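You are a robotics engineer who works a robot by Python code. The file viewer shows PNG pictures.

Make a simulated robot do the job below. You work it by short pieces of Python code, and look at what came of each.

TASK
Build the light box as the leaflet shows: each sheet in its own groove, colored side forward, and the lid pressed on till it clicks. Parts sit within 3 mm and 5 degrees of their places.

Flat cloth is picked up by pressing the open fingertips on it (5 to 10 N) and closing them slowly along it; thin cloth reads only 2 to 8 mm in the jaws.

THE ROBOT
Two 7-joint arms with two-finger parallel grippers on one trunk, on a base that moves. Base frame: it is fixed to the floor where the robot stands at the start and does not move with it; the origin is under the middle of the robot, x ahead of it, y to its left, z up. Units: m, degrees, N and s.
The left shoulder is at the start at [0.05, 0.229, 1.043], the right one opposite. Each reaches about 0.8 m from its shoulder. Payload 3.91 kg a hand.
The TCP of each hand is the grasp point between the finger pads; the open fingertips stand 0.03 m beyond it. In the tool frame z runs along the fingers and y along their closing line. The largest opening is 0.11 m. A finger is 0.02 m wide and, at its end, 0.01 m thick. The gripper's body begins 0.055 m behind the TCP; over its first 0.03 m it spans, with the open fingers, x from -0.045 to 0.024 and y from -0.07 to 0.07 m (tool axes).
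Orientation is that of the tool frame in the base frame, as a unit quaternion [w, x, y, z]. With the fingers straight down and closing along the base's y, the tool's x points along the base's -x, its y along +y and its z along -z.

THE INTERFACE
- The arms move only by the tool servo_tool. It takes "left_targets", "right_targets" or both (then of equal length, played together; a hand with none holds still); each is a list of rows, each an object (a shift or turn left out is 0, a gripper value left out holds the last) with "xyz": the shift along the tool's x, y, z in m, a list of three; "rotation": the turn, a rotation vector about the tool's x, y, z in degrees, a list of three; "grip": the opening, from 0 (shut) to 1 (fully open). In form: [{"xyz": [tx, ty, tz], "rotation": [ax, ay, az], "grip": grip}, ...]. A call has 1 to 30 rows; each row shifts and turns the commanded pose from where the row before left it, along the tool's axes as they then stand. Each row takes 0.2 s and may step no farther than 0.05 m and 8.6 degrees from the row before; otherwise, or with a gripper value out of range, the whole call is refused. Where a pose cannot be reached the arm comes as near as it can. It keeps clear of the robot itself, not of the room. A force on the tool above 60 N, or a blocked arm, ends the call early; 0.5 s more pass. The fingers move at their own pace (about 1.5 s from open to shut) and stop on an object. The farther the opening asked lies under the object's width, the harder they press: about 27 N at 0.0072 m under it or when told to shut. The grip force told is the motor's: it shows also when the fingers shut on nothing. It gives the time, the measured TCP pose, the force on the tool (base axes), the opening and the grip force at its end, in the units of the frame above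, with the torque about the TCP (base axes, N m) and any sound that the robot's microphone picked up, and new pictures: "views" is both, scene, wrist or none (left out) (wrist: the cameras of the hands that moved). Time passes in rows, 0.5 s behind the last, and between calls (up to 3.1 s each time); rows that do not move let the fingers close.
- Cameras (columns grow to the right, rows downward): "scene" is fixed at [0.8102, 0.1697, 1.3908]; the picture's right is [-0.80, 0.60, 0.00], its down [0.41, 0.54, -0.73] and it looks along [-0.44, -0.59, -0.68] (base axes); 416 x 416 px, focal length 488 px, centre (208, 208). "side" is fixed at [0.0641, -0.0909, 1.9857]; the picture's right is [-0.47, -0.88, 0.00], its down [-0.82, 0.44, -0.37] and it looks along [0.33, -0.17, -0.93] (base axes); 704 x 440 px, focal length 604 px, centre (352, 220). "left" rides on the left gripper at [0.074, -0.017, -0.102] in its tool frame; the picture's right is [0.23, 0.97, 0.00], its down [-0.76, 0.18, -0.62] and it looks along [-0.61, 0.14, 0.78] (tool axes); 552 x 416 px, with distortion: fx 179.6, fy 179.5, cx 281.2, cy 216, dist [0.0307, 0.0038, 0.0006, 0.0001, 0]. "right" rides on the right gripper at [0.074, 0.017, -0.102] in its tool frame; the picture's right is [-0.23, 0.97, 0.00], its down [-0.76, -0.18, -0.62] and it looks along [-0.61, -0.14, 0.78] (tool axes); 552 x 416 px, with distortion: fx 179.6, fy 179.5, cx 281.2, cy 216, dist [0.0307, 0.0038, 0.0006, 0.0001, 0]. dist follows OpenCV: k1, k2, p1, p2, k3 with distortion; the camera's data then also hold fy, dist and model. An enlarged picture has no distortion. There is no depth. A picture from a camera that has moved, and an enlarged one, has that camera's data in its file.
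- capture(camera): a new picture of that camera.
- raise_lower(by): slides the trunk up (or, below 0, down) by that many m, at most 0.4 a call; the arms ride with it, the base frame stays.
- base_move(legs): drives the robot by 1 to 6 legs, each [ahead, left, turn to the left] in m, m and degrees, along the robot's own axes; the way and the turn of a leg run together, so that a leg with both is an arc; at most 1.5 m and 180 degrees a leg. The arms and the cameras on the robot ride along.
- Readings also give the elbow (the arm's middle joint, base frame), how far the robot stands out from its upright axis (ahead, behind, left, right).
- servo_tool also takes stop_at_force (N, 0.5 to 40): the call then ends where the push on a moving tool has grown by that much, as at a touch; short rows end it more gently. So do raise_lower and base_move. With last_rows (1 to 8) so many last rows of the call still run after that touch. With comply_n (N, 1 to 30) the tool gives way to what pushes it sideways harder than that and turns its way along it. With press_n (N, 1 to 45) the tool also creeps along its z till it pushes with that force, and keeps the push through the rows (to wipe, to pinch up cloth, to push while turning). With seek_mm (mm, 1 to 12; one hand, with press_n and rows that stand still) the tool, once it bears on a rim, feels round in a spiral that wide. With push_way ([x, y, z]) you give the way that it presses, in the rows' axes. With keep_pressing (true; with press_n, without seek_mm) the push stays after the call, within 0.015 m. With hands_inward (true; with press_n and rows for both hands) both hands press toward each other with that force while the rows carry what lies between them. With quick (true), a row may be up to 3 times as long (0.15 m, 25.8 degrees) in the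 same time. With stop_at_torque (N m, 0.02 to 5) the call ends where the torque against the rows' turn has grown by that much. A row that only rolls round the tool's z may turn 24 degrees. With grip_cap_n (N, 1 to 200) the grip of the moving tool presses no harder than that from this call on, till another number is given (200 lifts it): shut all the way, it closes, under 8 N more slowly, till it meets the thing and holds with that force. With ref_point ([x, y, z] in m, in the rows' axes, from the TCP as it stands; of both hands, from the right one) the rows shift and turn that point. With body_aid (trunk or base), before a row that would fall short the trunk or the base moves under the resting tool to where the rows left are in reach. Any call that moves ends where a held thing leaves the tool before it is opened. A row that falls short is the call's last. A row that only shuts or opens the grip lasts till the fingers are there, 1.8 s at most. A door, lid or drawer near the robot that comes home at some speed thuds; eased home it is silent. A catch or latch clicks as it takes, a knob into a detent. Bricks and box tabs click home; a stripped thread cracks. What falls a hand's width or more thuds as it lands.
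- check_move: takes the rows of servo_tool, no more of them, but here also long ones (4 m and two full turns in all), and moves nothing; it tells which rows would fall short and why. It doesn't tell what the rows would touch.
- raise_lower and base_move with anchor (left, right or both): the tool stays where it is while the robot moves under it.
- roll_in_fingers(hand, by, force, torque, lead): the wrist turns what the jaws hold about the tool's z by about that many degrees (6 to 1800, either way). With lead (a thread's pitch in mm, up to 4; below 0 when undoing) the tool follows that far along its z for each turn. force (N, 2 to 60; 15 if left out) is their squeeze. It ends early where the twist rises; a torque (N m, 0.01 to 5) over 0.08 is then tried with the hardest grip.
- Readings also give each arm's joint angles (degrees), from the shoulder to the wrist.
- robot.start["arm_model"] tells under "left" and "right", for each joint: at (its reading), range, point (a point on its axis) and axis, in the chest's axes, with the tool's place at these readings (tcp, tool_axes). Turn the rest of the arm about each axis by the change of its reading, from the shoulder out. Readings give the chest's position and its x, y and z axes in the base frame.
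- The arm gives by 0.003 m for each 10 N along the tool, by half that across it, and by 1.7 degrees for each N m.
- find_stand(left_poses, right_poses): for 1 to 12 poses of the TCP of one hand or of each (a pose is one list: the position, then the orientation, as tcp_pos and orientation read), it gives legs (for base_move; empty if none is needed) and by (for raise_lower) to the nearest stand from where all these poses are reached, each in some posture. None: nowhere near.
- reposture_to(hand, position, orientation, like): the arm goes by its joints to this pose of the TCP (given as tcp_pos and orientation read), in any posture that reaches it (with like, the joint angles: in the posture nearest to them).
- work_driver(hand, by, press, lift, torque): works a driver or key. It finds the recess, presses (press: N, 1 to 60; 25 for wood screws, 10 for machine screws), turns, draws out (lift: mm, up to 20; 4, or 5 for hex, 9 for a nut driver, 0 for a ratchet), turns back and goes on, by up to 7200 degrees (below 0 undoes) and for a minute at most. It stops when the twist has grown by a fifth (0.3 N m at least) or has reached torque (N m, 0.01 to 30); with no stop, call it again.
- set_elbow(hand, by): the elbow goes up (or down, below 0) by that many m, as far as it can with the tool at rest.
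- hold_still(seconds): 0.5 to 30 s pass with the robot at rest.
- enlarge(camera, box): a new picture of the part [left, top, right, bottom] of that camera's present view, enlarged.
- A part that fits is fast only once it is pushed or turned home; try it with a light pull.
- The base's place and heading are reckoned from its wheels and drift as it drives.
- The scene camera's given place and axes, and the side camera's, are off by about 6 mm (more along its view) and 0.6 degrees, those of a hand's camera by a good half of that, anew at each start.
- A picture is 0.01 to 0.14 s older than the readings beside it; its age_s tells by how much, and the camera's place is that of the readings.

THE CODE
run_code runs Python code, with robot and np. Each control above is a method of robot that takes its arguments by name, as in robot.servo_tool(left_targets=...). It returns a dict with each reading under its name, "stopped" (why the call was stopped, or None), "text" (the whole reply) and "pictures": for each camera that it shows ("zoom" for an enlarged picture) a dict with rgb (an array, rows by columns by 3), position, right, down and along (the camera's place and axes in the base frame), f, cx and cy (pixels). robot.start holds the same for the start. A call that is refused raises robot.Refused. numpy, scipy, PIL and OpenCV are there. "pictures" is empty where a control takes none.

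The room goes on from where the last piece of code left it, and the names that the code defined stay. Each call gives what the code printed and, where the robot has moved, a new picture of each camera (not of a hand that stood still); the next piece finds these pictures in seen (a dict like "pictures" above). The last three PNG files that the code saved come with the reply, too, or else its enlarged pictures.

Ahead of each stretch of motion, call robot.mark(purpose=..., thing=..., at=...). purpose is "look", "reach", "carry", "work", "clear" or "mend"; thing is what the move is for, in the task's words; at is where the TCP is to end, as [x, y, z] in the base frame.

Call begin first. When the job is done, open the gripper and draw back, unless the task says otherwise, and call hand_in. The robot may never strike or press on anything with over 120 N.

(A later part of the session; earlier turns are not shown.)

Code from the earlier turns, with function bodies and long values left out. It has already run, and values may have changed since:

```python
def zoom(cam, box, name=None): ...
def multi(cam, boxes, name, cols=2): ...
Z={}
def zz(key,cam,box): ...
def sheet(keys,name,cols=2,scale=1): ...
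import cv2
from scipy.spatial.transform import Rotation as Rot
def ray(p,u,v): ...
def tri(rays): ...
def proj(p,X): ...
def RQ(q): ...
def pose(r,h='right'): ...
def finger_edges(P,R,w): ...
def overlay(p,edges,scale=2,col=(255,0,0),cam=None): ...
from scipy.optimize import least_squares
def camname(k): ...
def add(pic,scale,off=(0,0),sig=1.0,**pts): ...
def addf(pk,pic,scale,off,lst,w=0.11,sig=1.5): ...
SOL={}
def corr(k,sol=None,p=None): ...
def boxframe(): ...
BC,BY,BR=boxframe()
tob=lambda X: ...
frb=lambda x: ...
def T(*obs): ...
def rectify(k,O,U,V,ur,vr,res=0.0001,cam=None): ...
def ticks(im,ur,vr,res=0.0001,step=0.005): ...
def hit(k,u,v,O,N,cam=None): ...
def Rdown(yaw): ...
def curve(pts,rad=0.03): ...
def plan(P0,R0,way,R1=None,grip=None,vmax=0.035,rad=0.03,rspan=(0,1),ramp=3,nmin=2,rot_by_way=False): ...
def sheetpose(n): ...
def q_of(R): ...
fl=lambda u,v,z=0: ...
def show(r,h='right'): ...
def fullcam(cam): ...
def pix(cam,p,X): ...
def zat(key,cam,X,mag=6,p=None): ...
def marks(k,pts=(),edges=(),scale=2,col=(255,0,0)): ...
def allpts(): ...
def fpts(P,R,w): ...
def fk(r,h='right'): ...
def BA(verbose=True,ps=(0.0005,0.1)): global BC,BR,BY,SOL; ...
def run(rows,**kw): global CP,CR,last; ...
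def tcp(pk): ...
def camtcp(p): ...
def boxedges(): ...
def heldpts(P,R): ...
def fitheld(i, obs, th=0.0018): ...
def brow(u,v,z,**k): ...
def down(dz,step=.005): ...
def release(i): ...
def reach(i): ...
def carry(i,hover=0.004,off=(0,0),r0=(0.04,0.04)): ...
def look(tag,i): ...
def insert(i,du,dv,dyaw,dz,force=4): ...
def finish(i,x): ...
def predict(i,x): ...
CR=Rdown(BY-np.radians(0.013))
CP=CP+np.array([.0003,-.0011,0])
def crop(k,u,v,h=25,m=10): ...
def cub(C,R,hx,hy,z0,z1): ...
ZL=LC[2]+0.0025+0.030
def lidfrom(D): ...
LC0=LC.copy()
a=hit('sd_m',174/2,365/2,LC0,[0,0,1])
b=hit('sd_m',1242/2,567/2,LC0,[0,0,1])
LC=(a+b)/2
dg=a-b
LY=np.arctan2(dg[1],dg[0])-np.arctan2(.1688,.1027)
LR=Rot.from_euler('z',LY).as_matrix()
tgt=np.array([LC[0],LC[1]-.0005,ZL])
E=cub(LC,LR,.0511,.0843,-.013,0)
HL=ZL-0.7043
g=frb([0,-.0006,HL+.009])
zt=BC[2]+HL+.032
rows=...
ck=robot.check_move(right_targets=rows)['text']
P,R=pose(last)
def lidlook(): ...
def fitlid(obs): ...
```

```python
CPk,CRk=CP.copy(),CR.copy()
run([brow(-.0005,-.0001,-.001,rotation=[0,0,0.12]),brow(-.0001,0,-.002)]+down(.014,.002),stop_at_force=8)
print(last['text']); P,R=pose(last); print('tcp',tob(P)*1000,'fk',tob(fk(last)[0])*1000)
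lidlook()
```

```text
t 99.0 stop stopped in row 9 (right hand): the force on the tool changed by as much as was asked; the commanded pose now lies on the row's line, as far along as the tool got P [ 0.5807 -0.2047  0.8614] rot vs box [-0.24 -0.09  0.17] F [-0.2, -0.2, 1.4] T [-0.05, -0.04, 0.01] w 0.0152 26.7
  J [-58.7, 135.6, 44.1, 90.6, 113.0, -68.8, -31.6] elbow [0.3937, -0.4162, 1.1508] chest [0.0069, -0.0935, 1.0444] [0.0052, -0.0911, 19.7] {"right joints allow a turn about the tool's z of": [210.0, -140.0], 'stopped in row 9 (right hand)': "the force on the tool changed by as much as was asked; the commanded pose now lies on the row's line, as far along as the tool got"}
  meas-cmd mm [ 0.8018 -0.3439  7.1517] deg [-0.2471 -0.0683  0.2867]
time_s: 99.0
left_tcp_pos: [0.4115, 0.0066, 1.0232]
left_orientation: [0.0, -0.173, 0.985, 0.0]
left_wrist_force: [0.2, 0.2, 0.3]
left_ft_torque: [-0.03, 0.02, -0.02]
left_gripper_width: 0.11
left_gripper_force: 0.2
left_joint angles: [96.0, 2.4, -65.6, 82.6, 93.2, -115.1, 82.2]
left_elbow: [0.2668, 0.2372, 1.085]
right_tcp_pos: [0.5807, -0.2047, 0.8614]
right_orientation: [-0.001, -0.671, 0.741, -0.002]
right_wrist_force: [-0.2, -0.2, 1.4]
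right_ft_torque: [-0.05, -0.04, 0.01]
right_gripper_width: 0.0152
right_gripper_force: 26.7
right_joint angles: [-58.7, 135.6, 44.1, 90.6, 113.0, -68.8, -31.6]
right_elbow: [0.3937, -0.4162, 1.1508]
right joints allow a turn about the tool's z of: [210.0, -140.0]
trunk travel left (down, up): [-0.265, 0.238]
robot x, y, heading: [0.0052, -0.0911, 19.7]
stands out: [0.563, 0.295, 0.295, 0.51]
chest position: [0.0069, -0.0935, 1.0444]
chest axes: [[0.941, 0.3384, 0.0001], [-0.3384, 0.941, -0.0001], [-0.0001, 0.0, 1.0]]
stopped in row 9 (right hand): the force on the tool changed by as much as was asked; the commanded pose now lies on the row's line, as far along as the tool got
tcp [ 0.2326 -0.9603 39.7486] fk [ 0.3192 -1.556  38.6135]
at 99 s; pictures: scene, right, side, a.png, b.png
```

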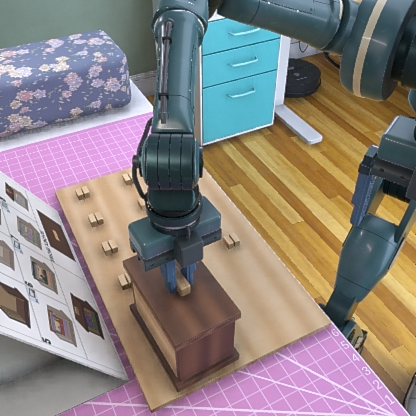

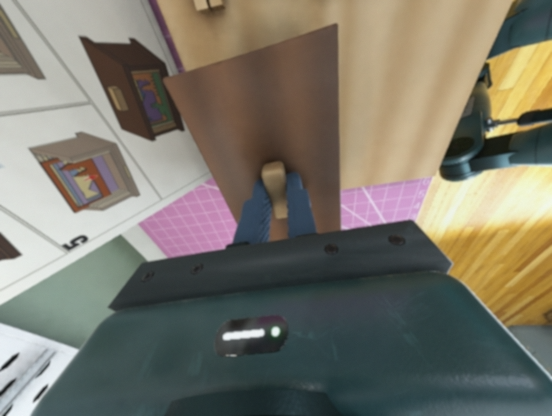

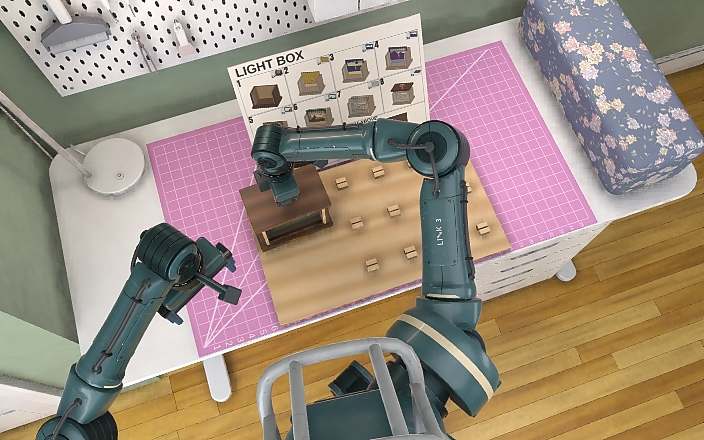

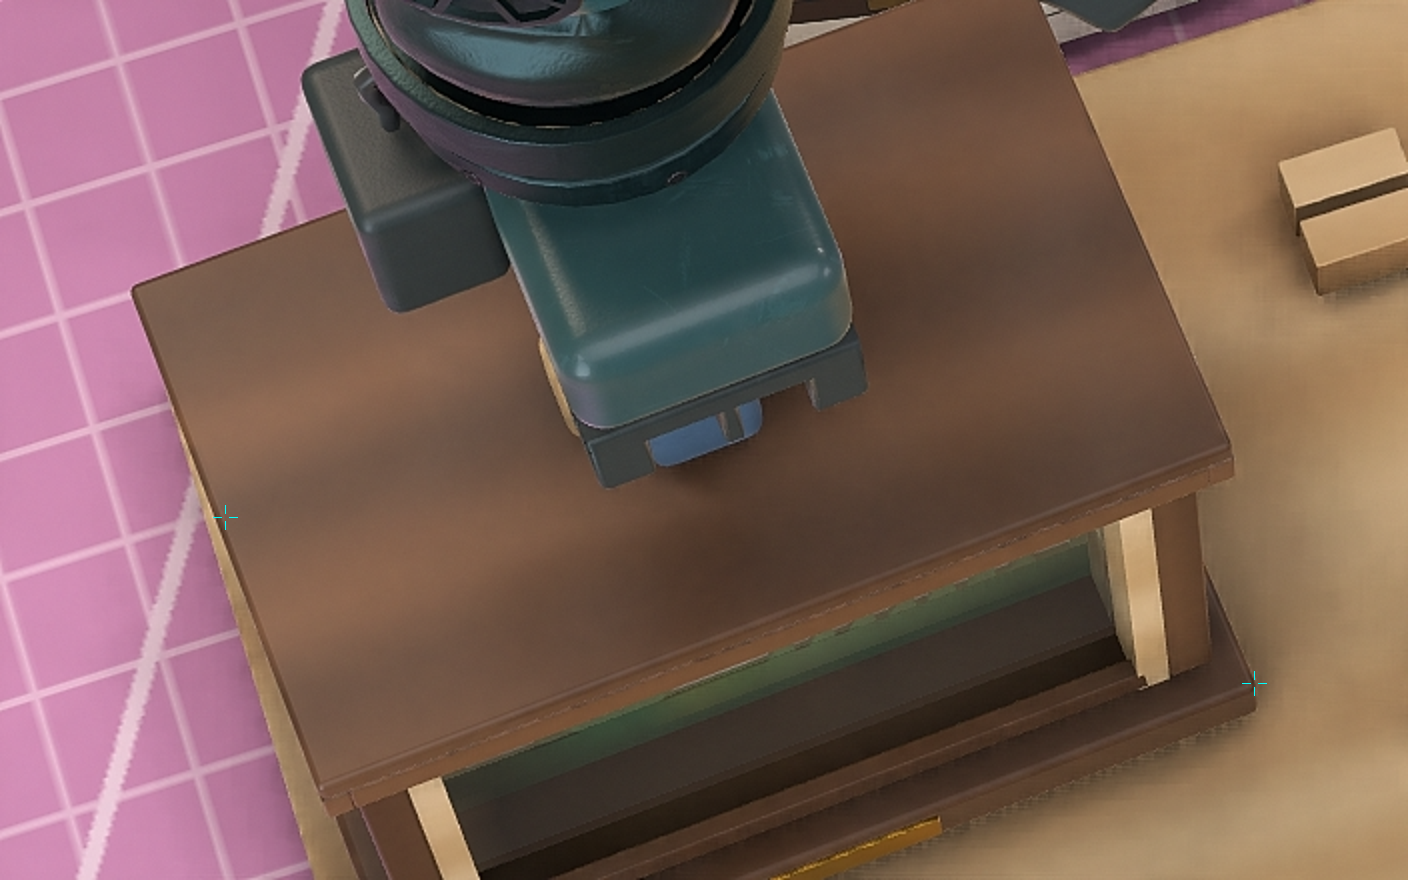

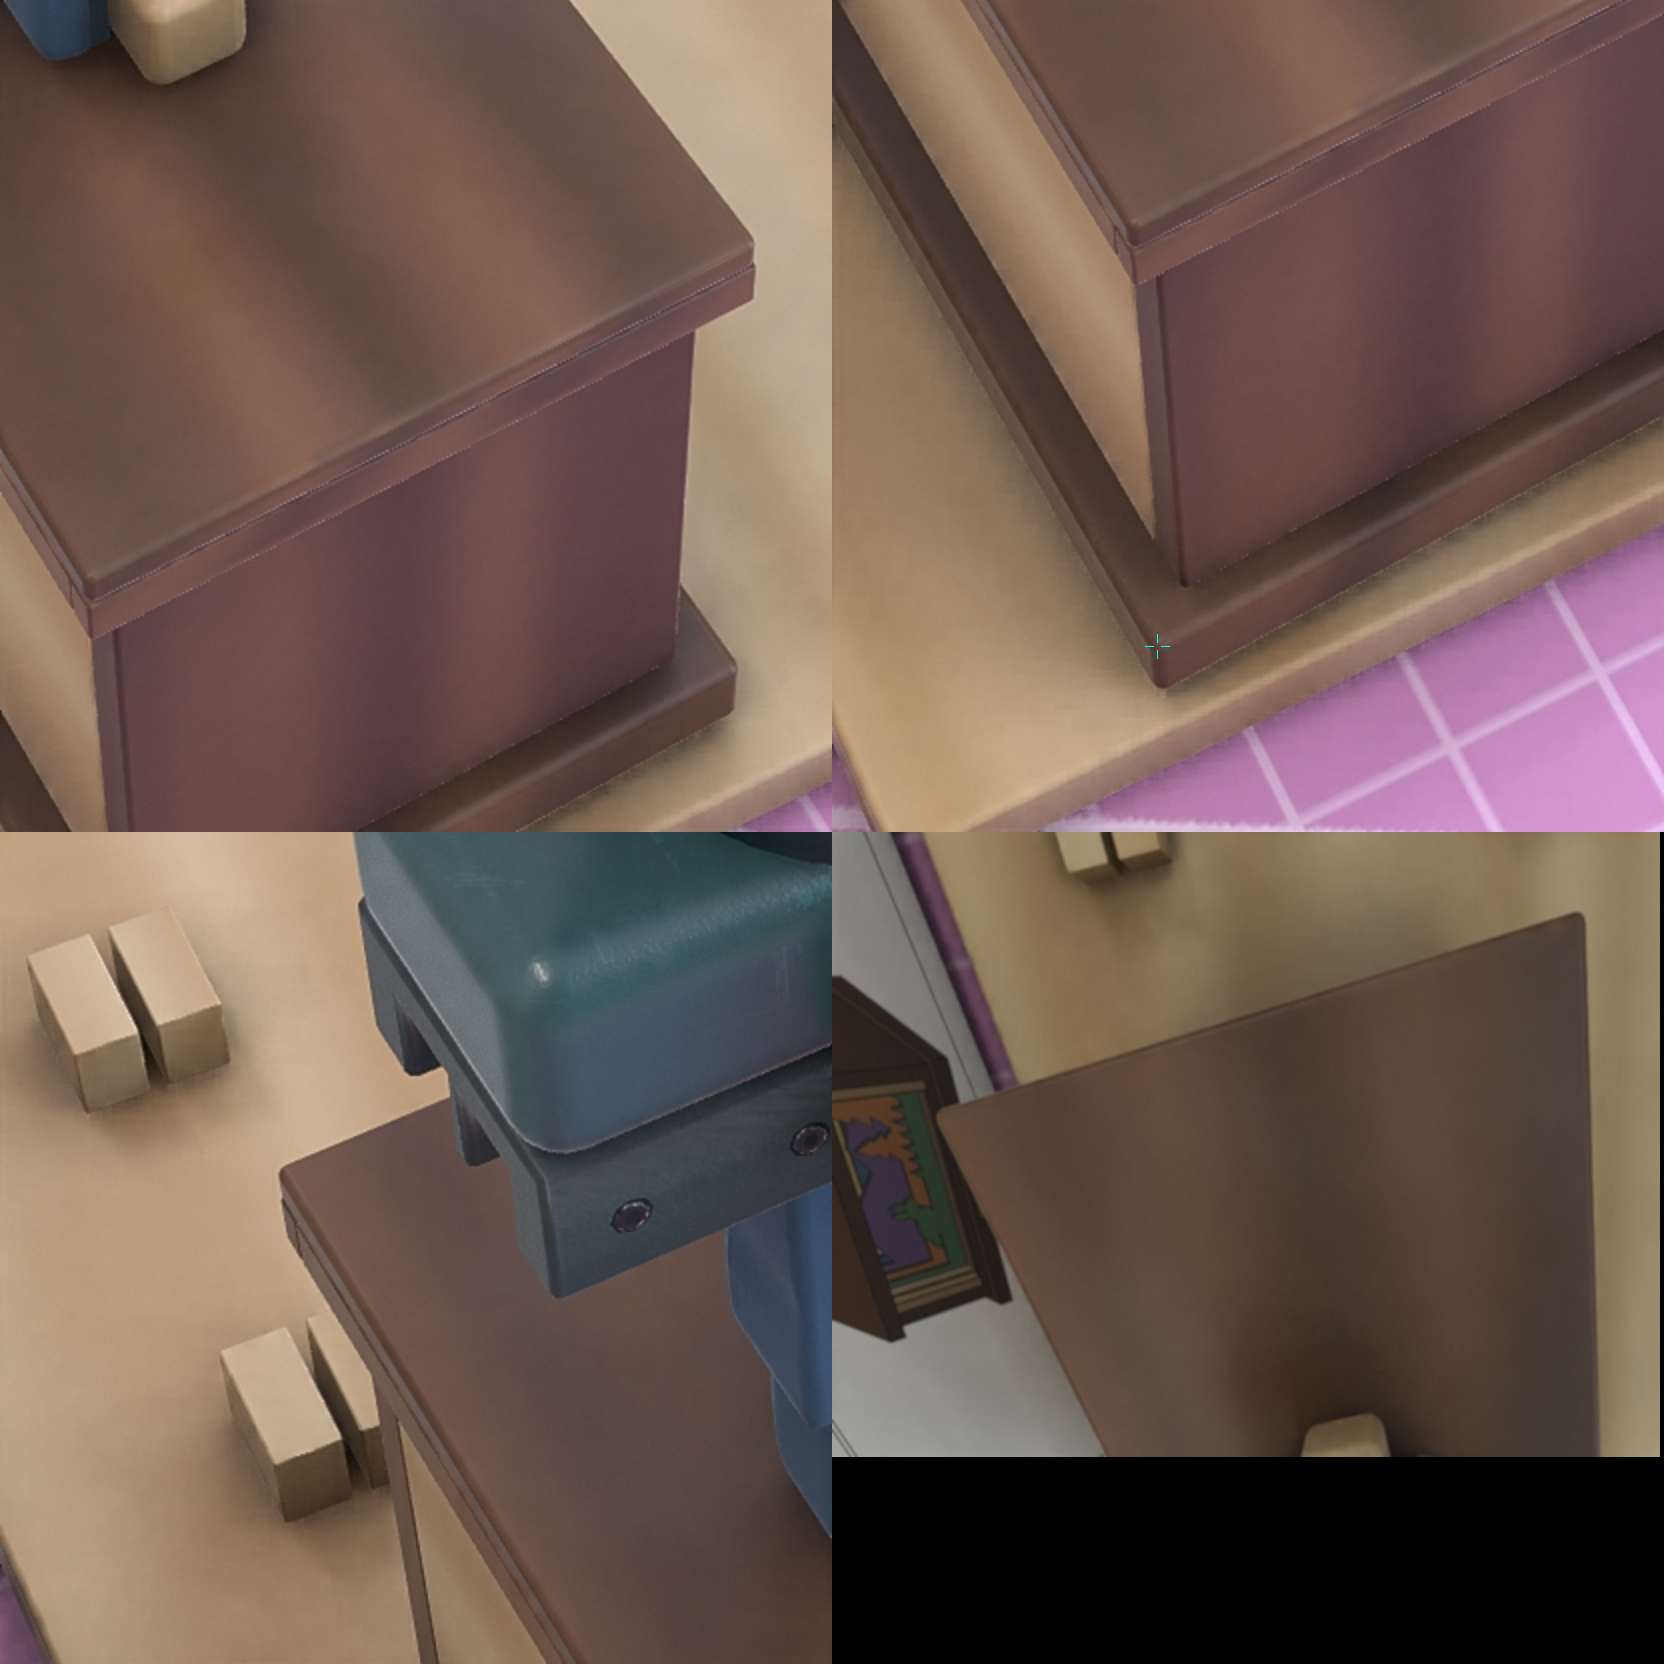

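```python
x=fitlid([('sd_n','BL',130,289),('sd_n','FL',322,784),('sd_n','FR',1231,441),('sd_n','FLb',329,816),('sd_n','FRb',1235,476),('sc_n1','BL',90,578),('sc_n1','FL',755,239),('sc_n1','BLb',93,640),('sc_n1','FLb',755,297),('sc_n3','BR',279,1168-832)])
robot.mark(purpose='work',thing='lid',at=list(frb([0,0,HL-.008])))
run([{'xyz':[0,0,.002]}]*7,stop_at_force=28)
print(last['text'].split('chest axes')[1]); P,R=pose(last); print('tcp',tob(P)*1000,'fk',tob(fk(last)[0])*1000)
lidlook()
```

```text
lid top centre mm [ 0.2114 -0.2314  7.3026] rot deg [-0.0346  0.2273  0.0607] res [ 0.8 -0.1 -1.5  2.1 -0.3  1.5  0.6 -1.2 -1.  -1.8 -0.   2.  -0.1  0.9  0.9 -2.9 -2.  -1.3  0.6  0.5]
t 100.8 stop None P [ 0.5803 -0.2037  0.86  ] rot vs box [-0.24 -0.09  0.25] F [-3.0, -5.4, 22.1] T [-0.13, 0.26, 0.06] w 0.0152 27.0
  J [-59.2, 135.8, 44.1, 90.1, 113.1, -68.6, -32.0] elbow [0.3957, -0.4158, 1.1505] chest [0.005, -0.0927, 1.0448] [0.0052, -0.0911, 19.7] {"right joints allow a turn about the tool's z of": [210.0, -140.0], 'heard': 'snap'}
  meas-cmd mm [-0.4168  1.0603 12.5999] deg [0.0001 0.0002 0.0849]
: [[0.941, 0.3383, 0.0023], [-0.3383, 0.9411, -0.0008], [-0.0024, 0.0, 1.0]]
heard: snap
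tcp [-0.2671 -0.0062 38.3486] fk [ 0.1005 -0.7728 37.5266]
at 101 s; pictures: scene, side, a.png, b.png
```

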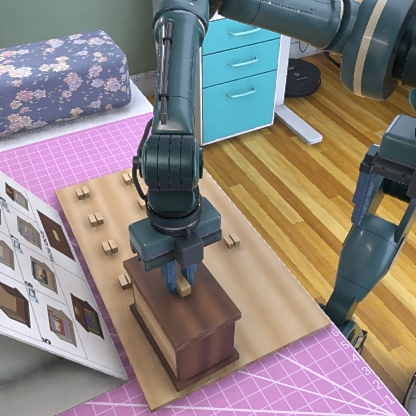

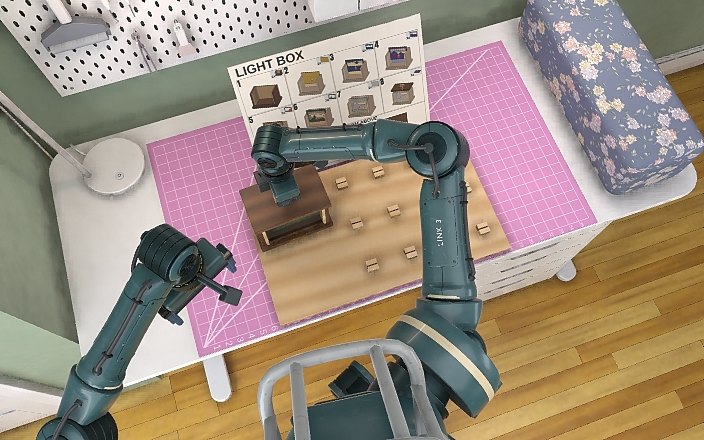

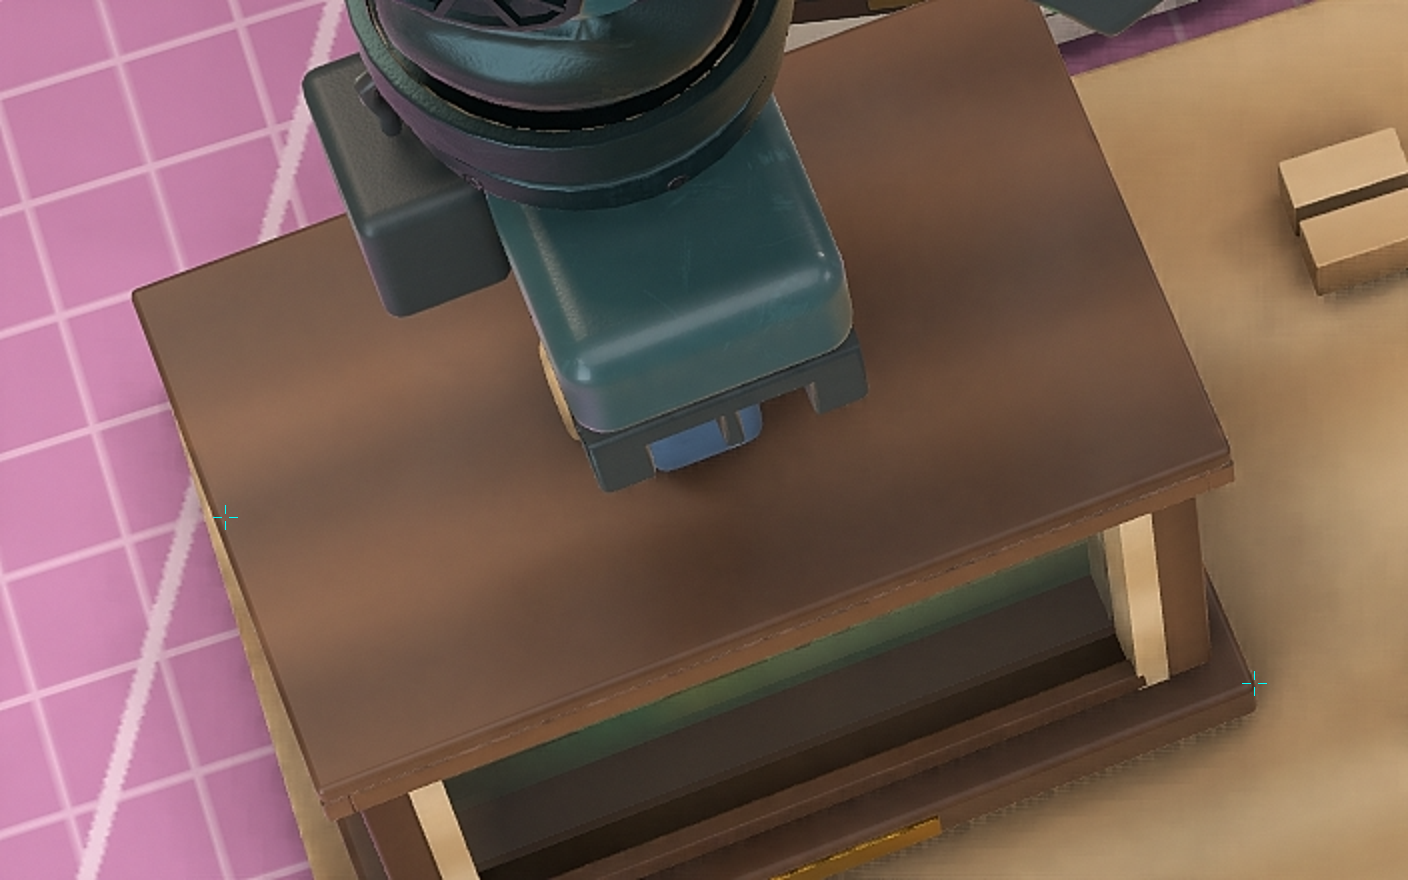

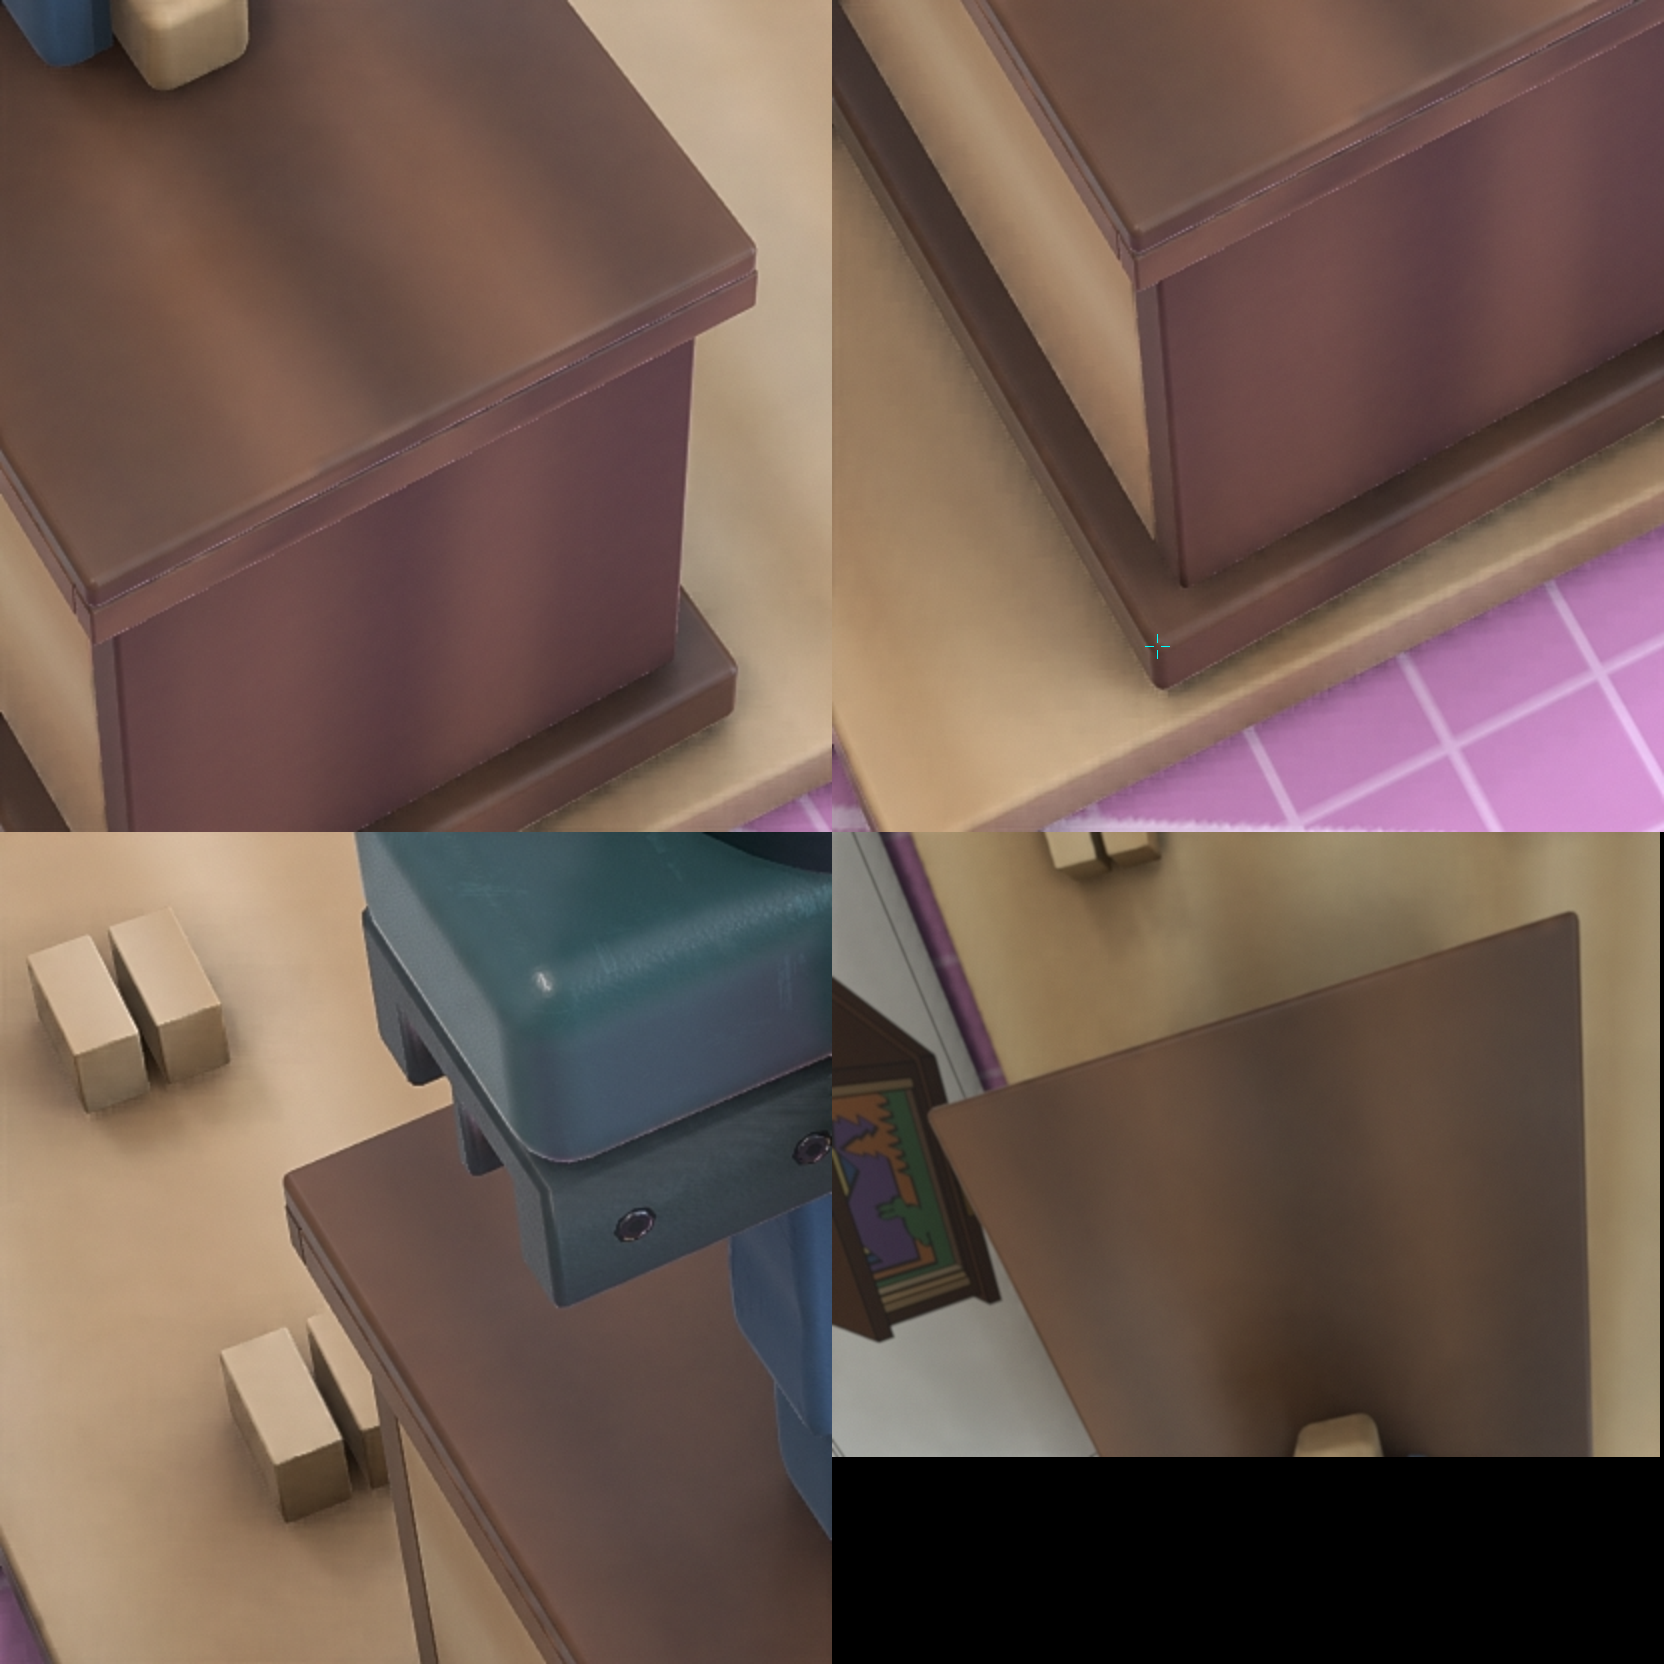

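```python
x=fitlid([('sd_n','BL',131,293),('sd_n','FL',321,788),('sd_n','FR',1231,445),('sd_n','FLb',328,820),('sd_n','FRb',1235,480),('sc_n1','BL',92,584),('sc_n1','FL',757,245),('sc_n1','BLb',95,645),('sc_n1','FLb',757,303),('sc_n3','BR',283,1176-832)])
ref=Z['sc_n2']['rgb'].astype(float).mean(2)
robot.mark(purpose='work',thing='lid',at=list(frb([0,0,HL-.007])))
run([{'xyz':[0,0,-d]} for d in (.004,.004,.003,.002,.001,.0006)]+[{}]*3)
print(last['text'].split('chest axes')[1]); P,R=pose(last); print('tcp',tob(P)*1000,'fk',tob(fk(last)[0])*1000)
lidlook(); new=Z['sc_n2']['rgb'].astype(float).mean(2)
w=cv2.createHanningWindow((96,96),cv2.CV_64F)
print('lid',cv2.phaseCorrelate(ref[70:166,105:201].copy(),new[70:166,105:201].copy(),w),'plinth',cv2.phaseCorrelate(ref[270:366,115:211].copy(),new[270:366,115:211].copy(),w))
```

```text
lid top centre mm [0.009  0.003  6.0561] rot deg [0.0139 0.3    0.0228] res [ 0.5 -0.1 -1.1  1.8 -0.6  1.9  1.  -1.4 -1.3 -1.5  0.1  2.  -0.3  0.8  1.  -2.5 -2.1 -1.5  0.5  0.3]
t 102.6 stop None P [ 0.5808 -0.204   0.8602] rot vs box [-0.17  0.15  0.25] F [-1.4, 3.4, -4.6] T [0.04, 0.04, 0.07] w 0.0152 26.9
  J [-58.9, 135.6, 44.1, 90.4, 113.3, -68.7, -32.0] elbow [0.395, -0.415, 1.151] chest [0.0062, -0.0924, 1.045] [0.0052, -0.0911, 19.7] {'left_mean force': [-0.1, -0.18, -0.38], 'right_mean force': [-0.92, 2.53, -3.48], "right joints allow a turn about the tool's z of": [210.0, -140.0]}
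  meas-cmd mm [ 0.1007  0.6974 -1.8   ] deg [0.093  0.2389 0.0845]
: [[0.941, 0.3385, -0.0003], [-0.3385, 0.941, -0.0001], [0.0003, 0.0002, 1.0]]
tcp [ 0.2608 -0.2538 38.5486] fk [-0.5426 -0.3604 37.8412]
lid ((-2.145245032272129, -0.12488980817039419), 0.6696922367634586) plinth ((-1.0385859547600518, -0.0962418654205166), 0.9720553777612445)
at 103 s; pictures: scene, side, a.png, b.png
```

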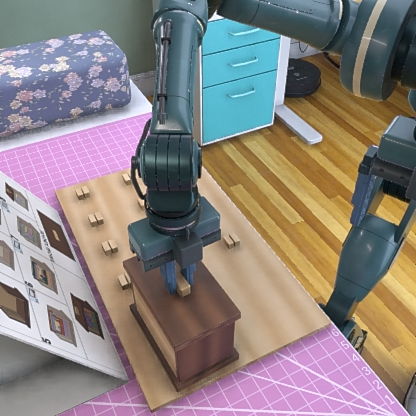

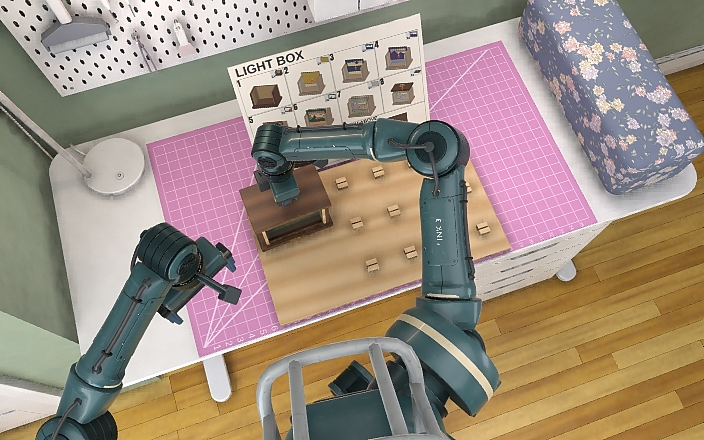

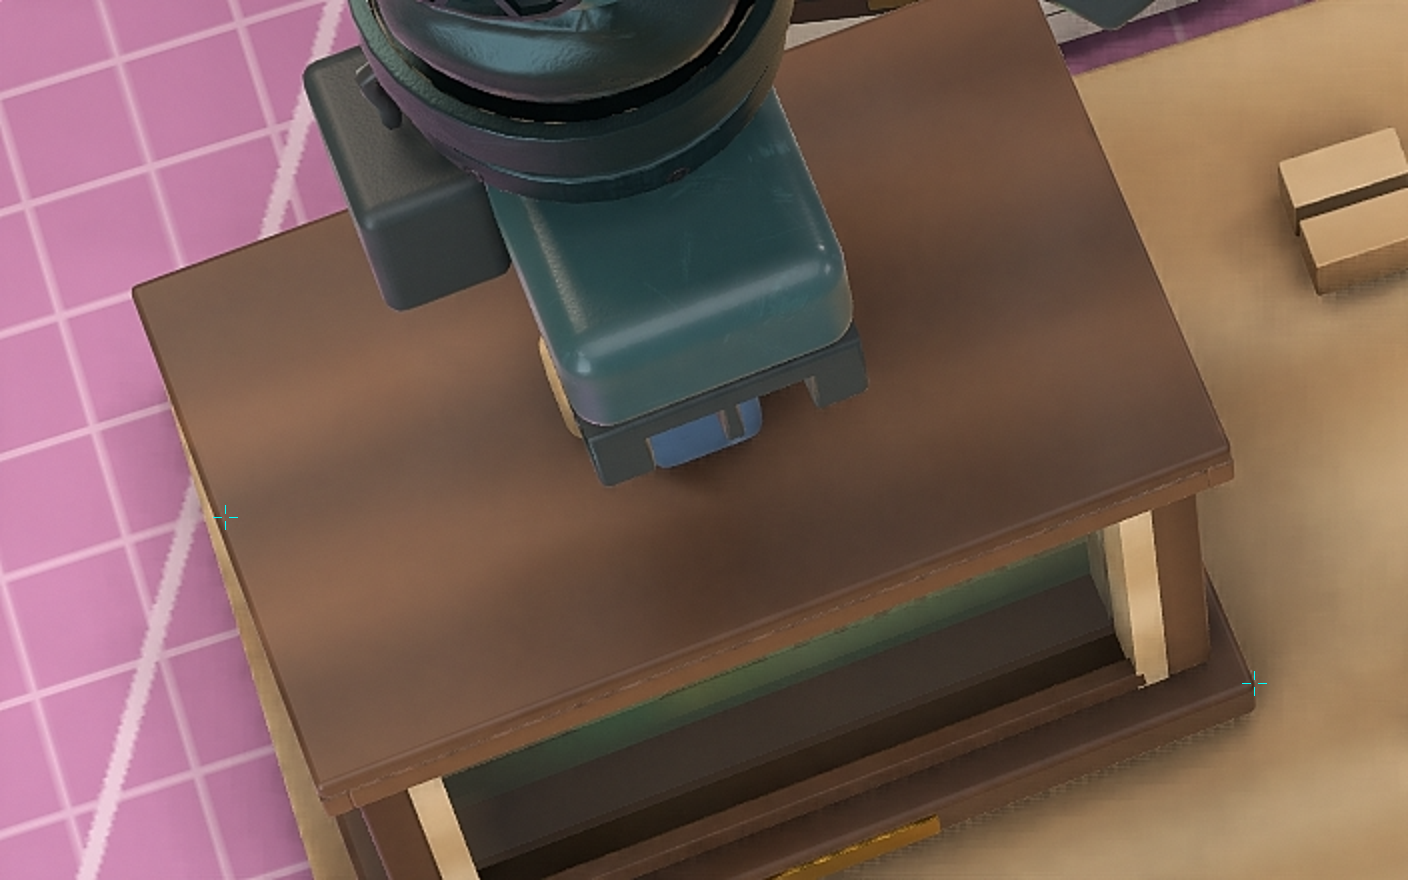

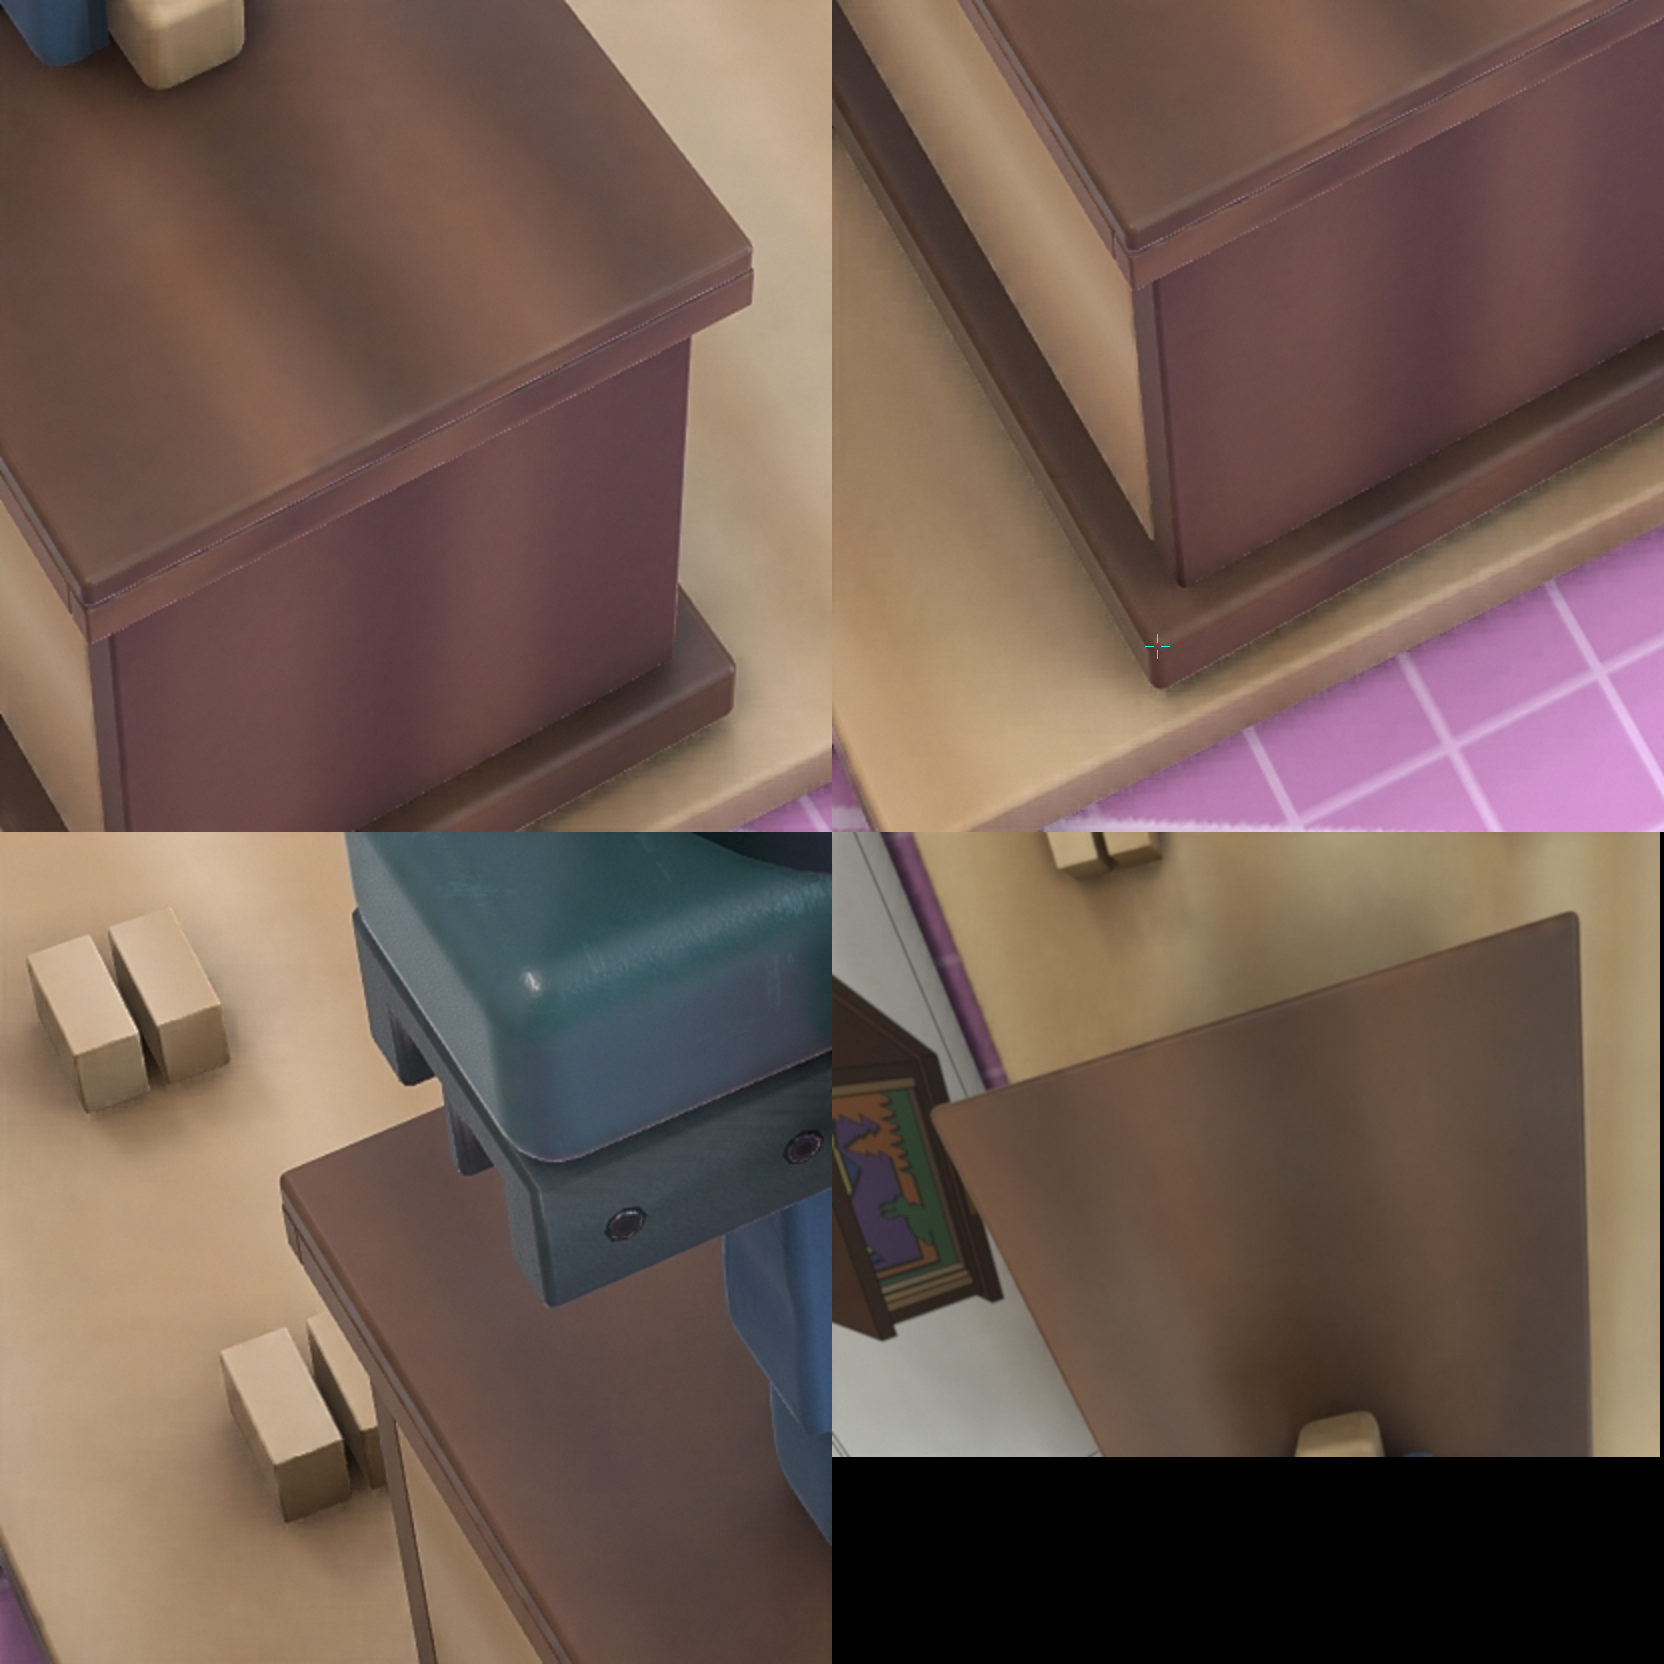

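```python
end=[0.47,-0.31,0.97]
rows=[{'grip':0.35}]+plan(CP,CR,[[CP[0],CP[1],0.935],end],grip=1.0,vmax=0.032,rad=[(0.045,0.06)],ramp=3)
ck=robot.check_move(right_targets=rows)['text']; print(len(rows),ck); assert 'every row' in ck
robot.mark(purpose='clear',thing='lid',at=end)
run(rows); print(last['text'].split('chest axes')[1])
lidlook()
zat('lz_a','left',frb([-.03,0,-.04]),3); zat('rz_a','right',frb([-.03,0,-.04]),3)
sheet([np.rot90(marks(k,scale=1.5),2) for k in('lz_a','rz_a')],'c.png')
```

```text
11 every row is in reach
t 106.1 stop None P [ 0.4698 -0.3083  0.9686] rot vs box [ 0.09 -0.08  0.  ] F [0.2, 0.6, 0.0] T [0.03, 0.01, 0.01] w 0.1097 0.0
  J [-25.3, 107.9, 38.5, 115.7, 109.7, -93.5, -28.6] elbow [0.2859, -0.5459, 1.1341] chest [0.0059, -0.0925, 1.045] [0.0052, -0.0911, 19.7] {"right joints allow a turn about the tool's z of": [220.0, -140.0]}
  meas-cmd mm [-0.2  1.7 -1.4] deg [ 0.3239 -0.0164 -0.1617]
: [[0.941, 0.3385, 0.0], [-0.3385, 0.941, 0.0], [0.0, 0.0, 1.0]]
at 106 s; pictures: scene, right, side, a.png, b.png, c.png
```

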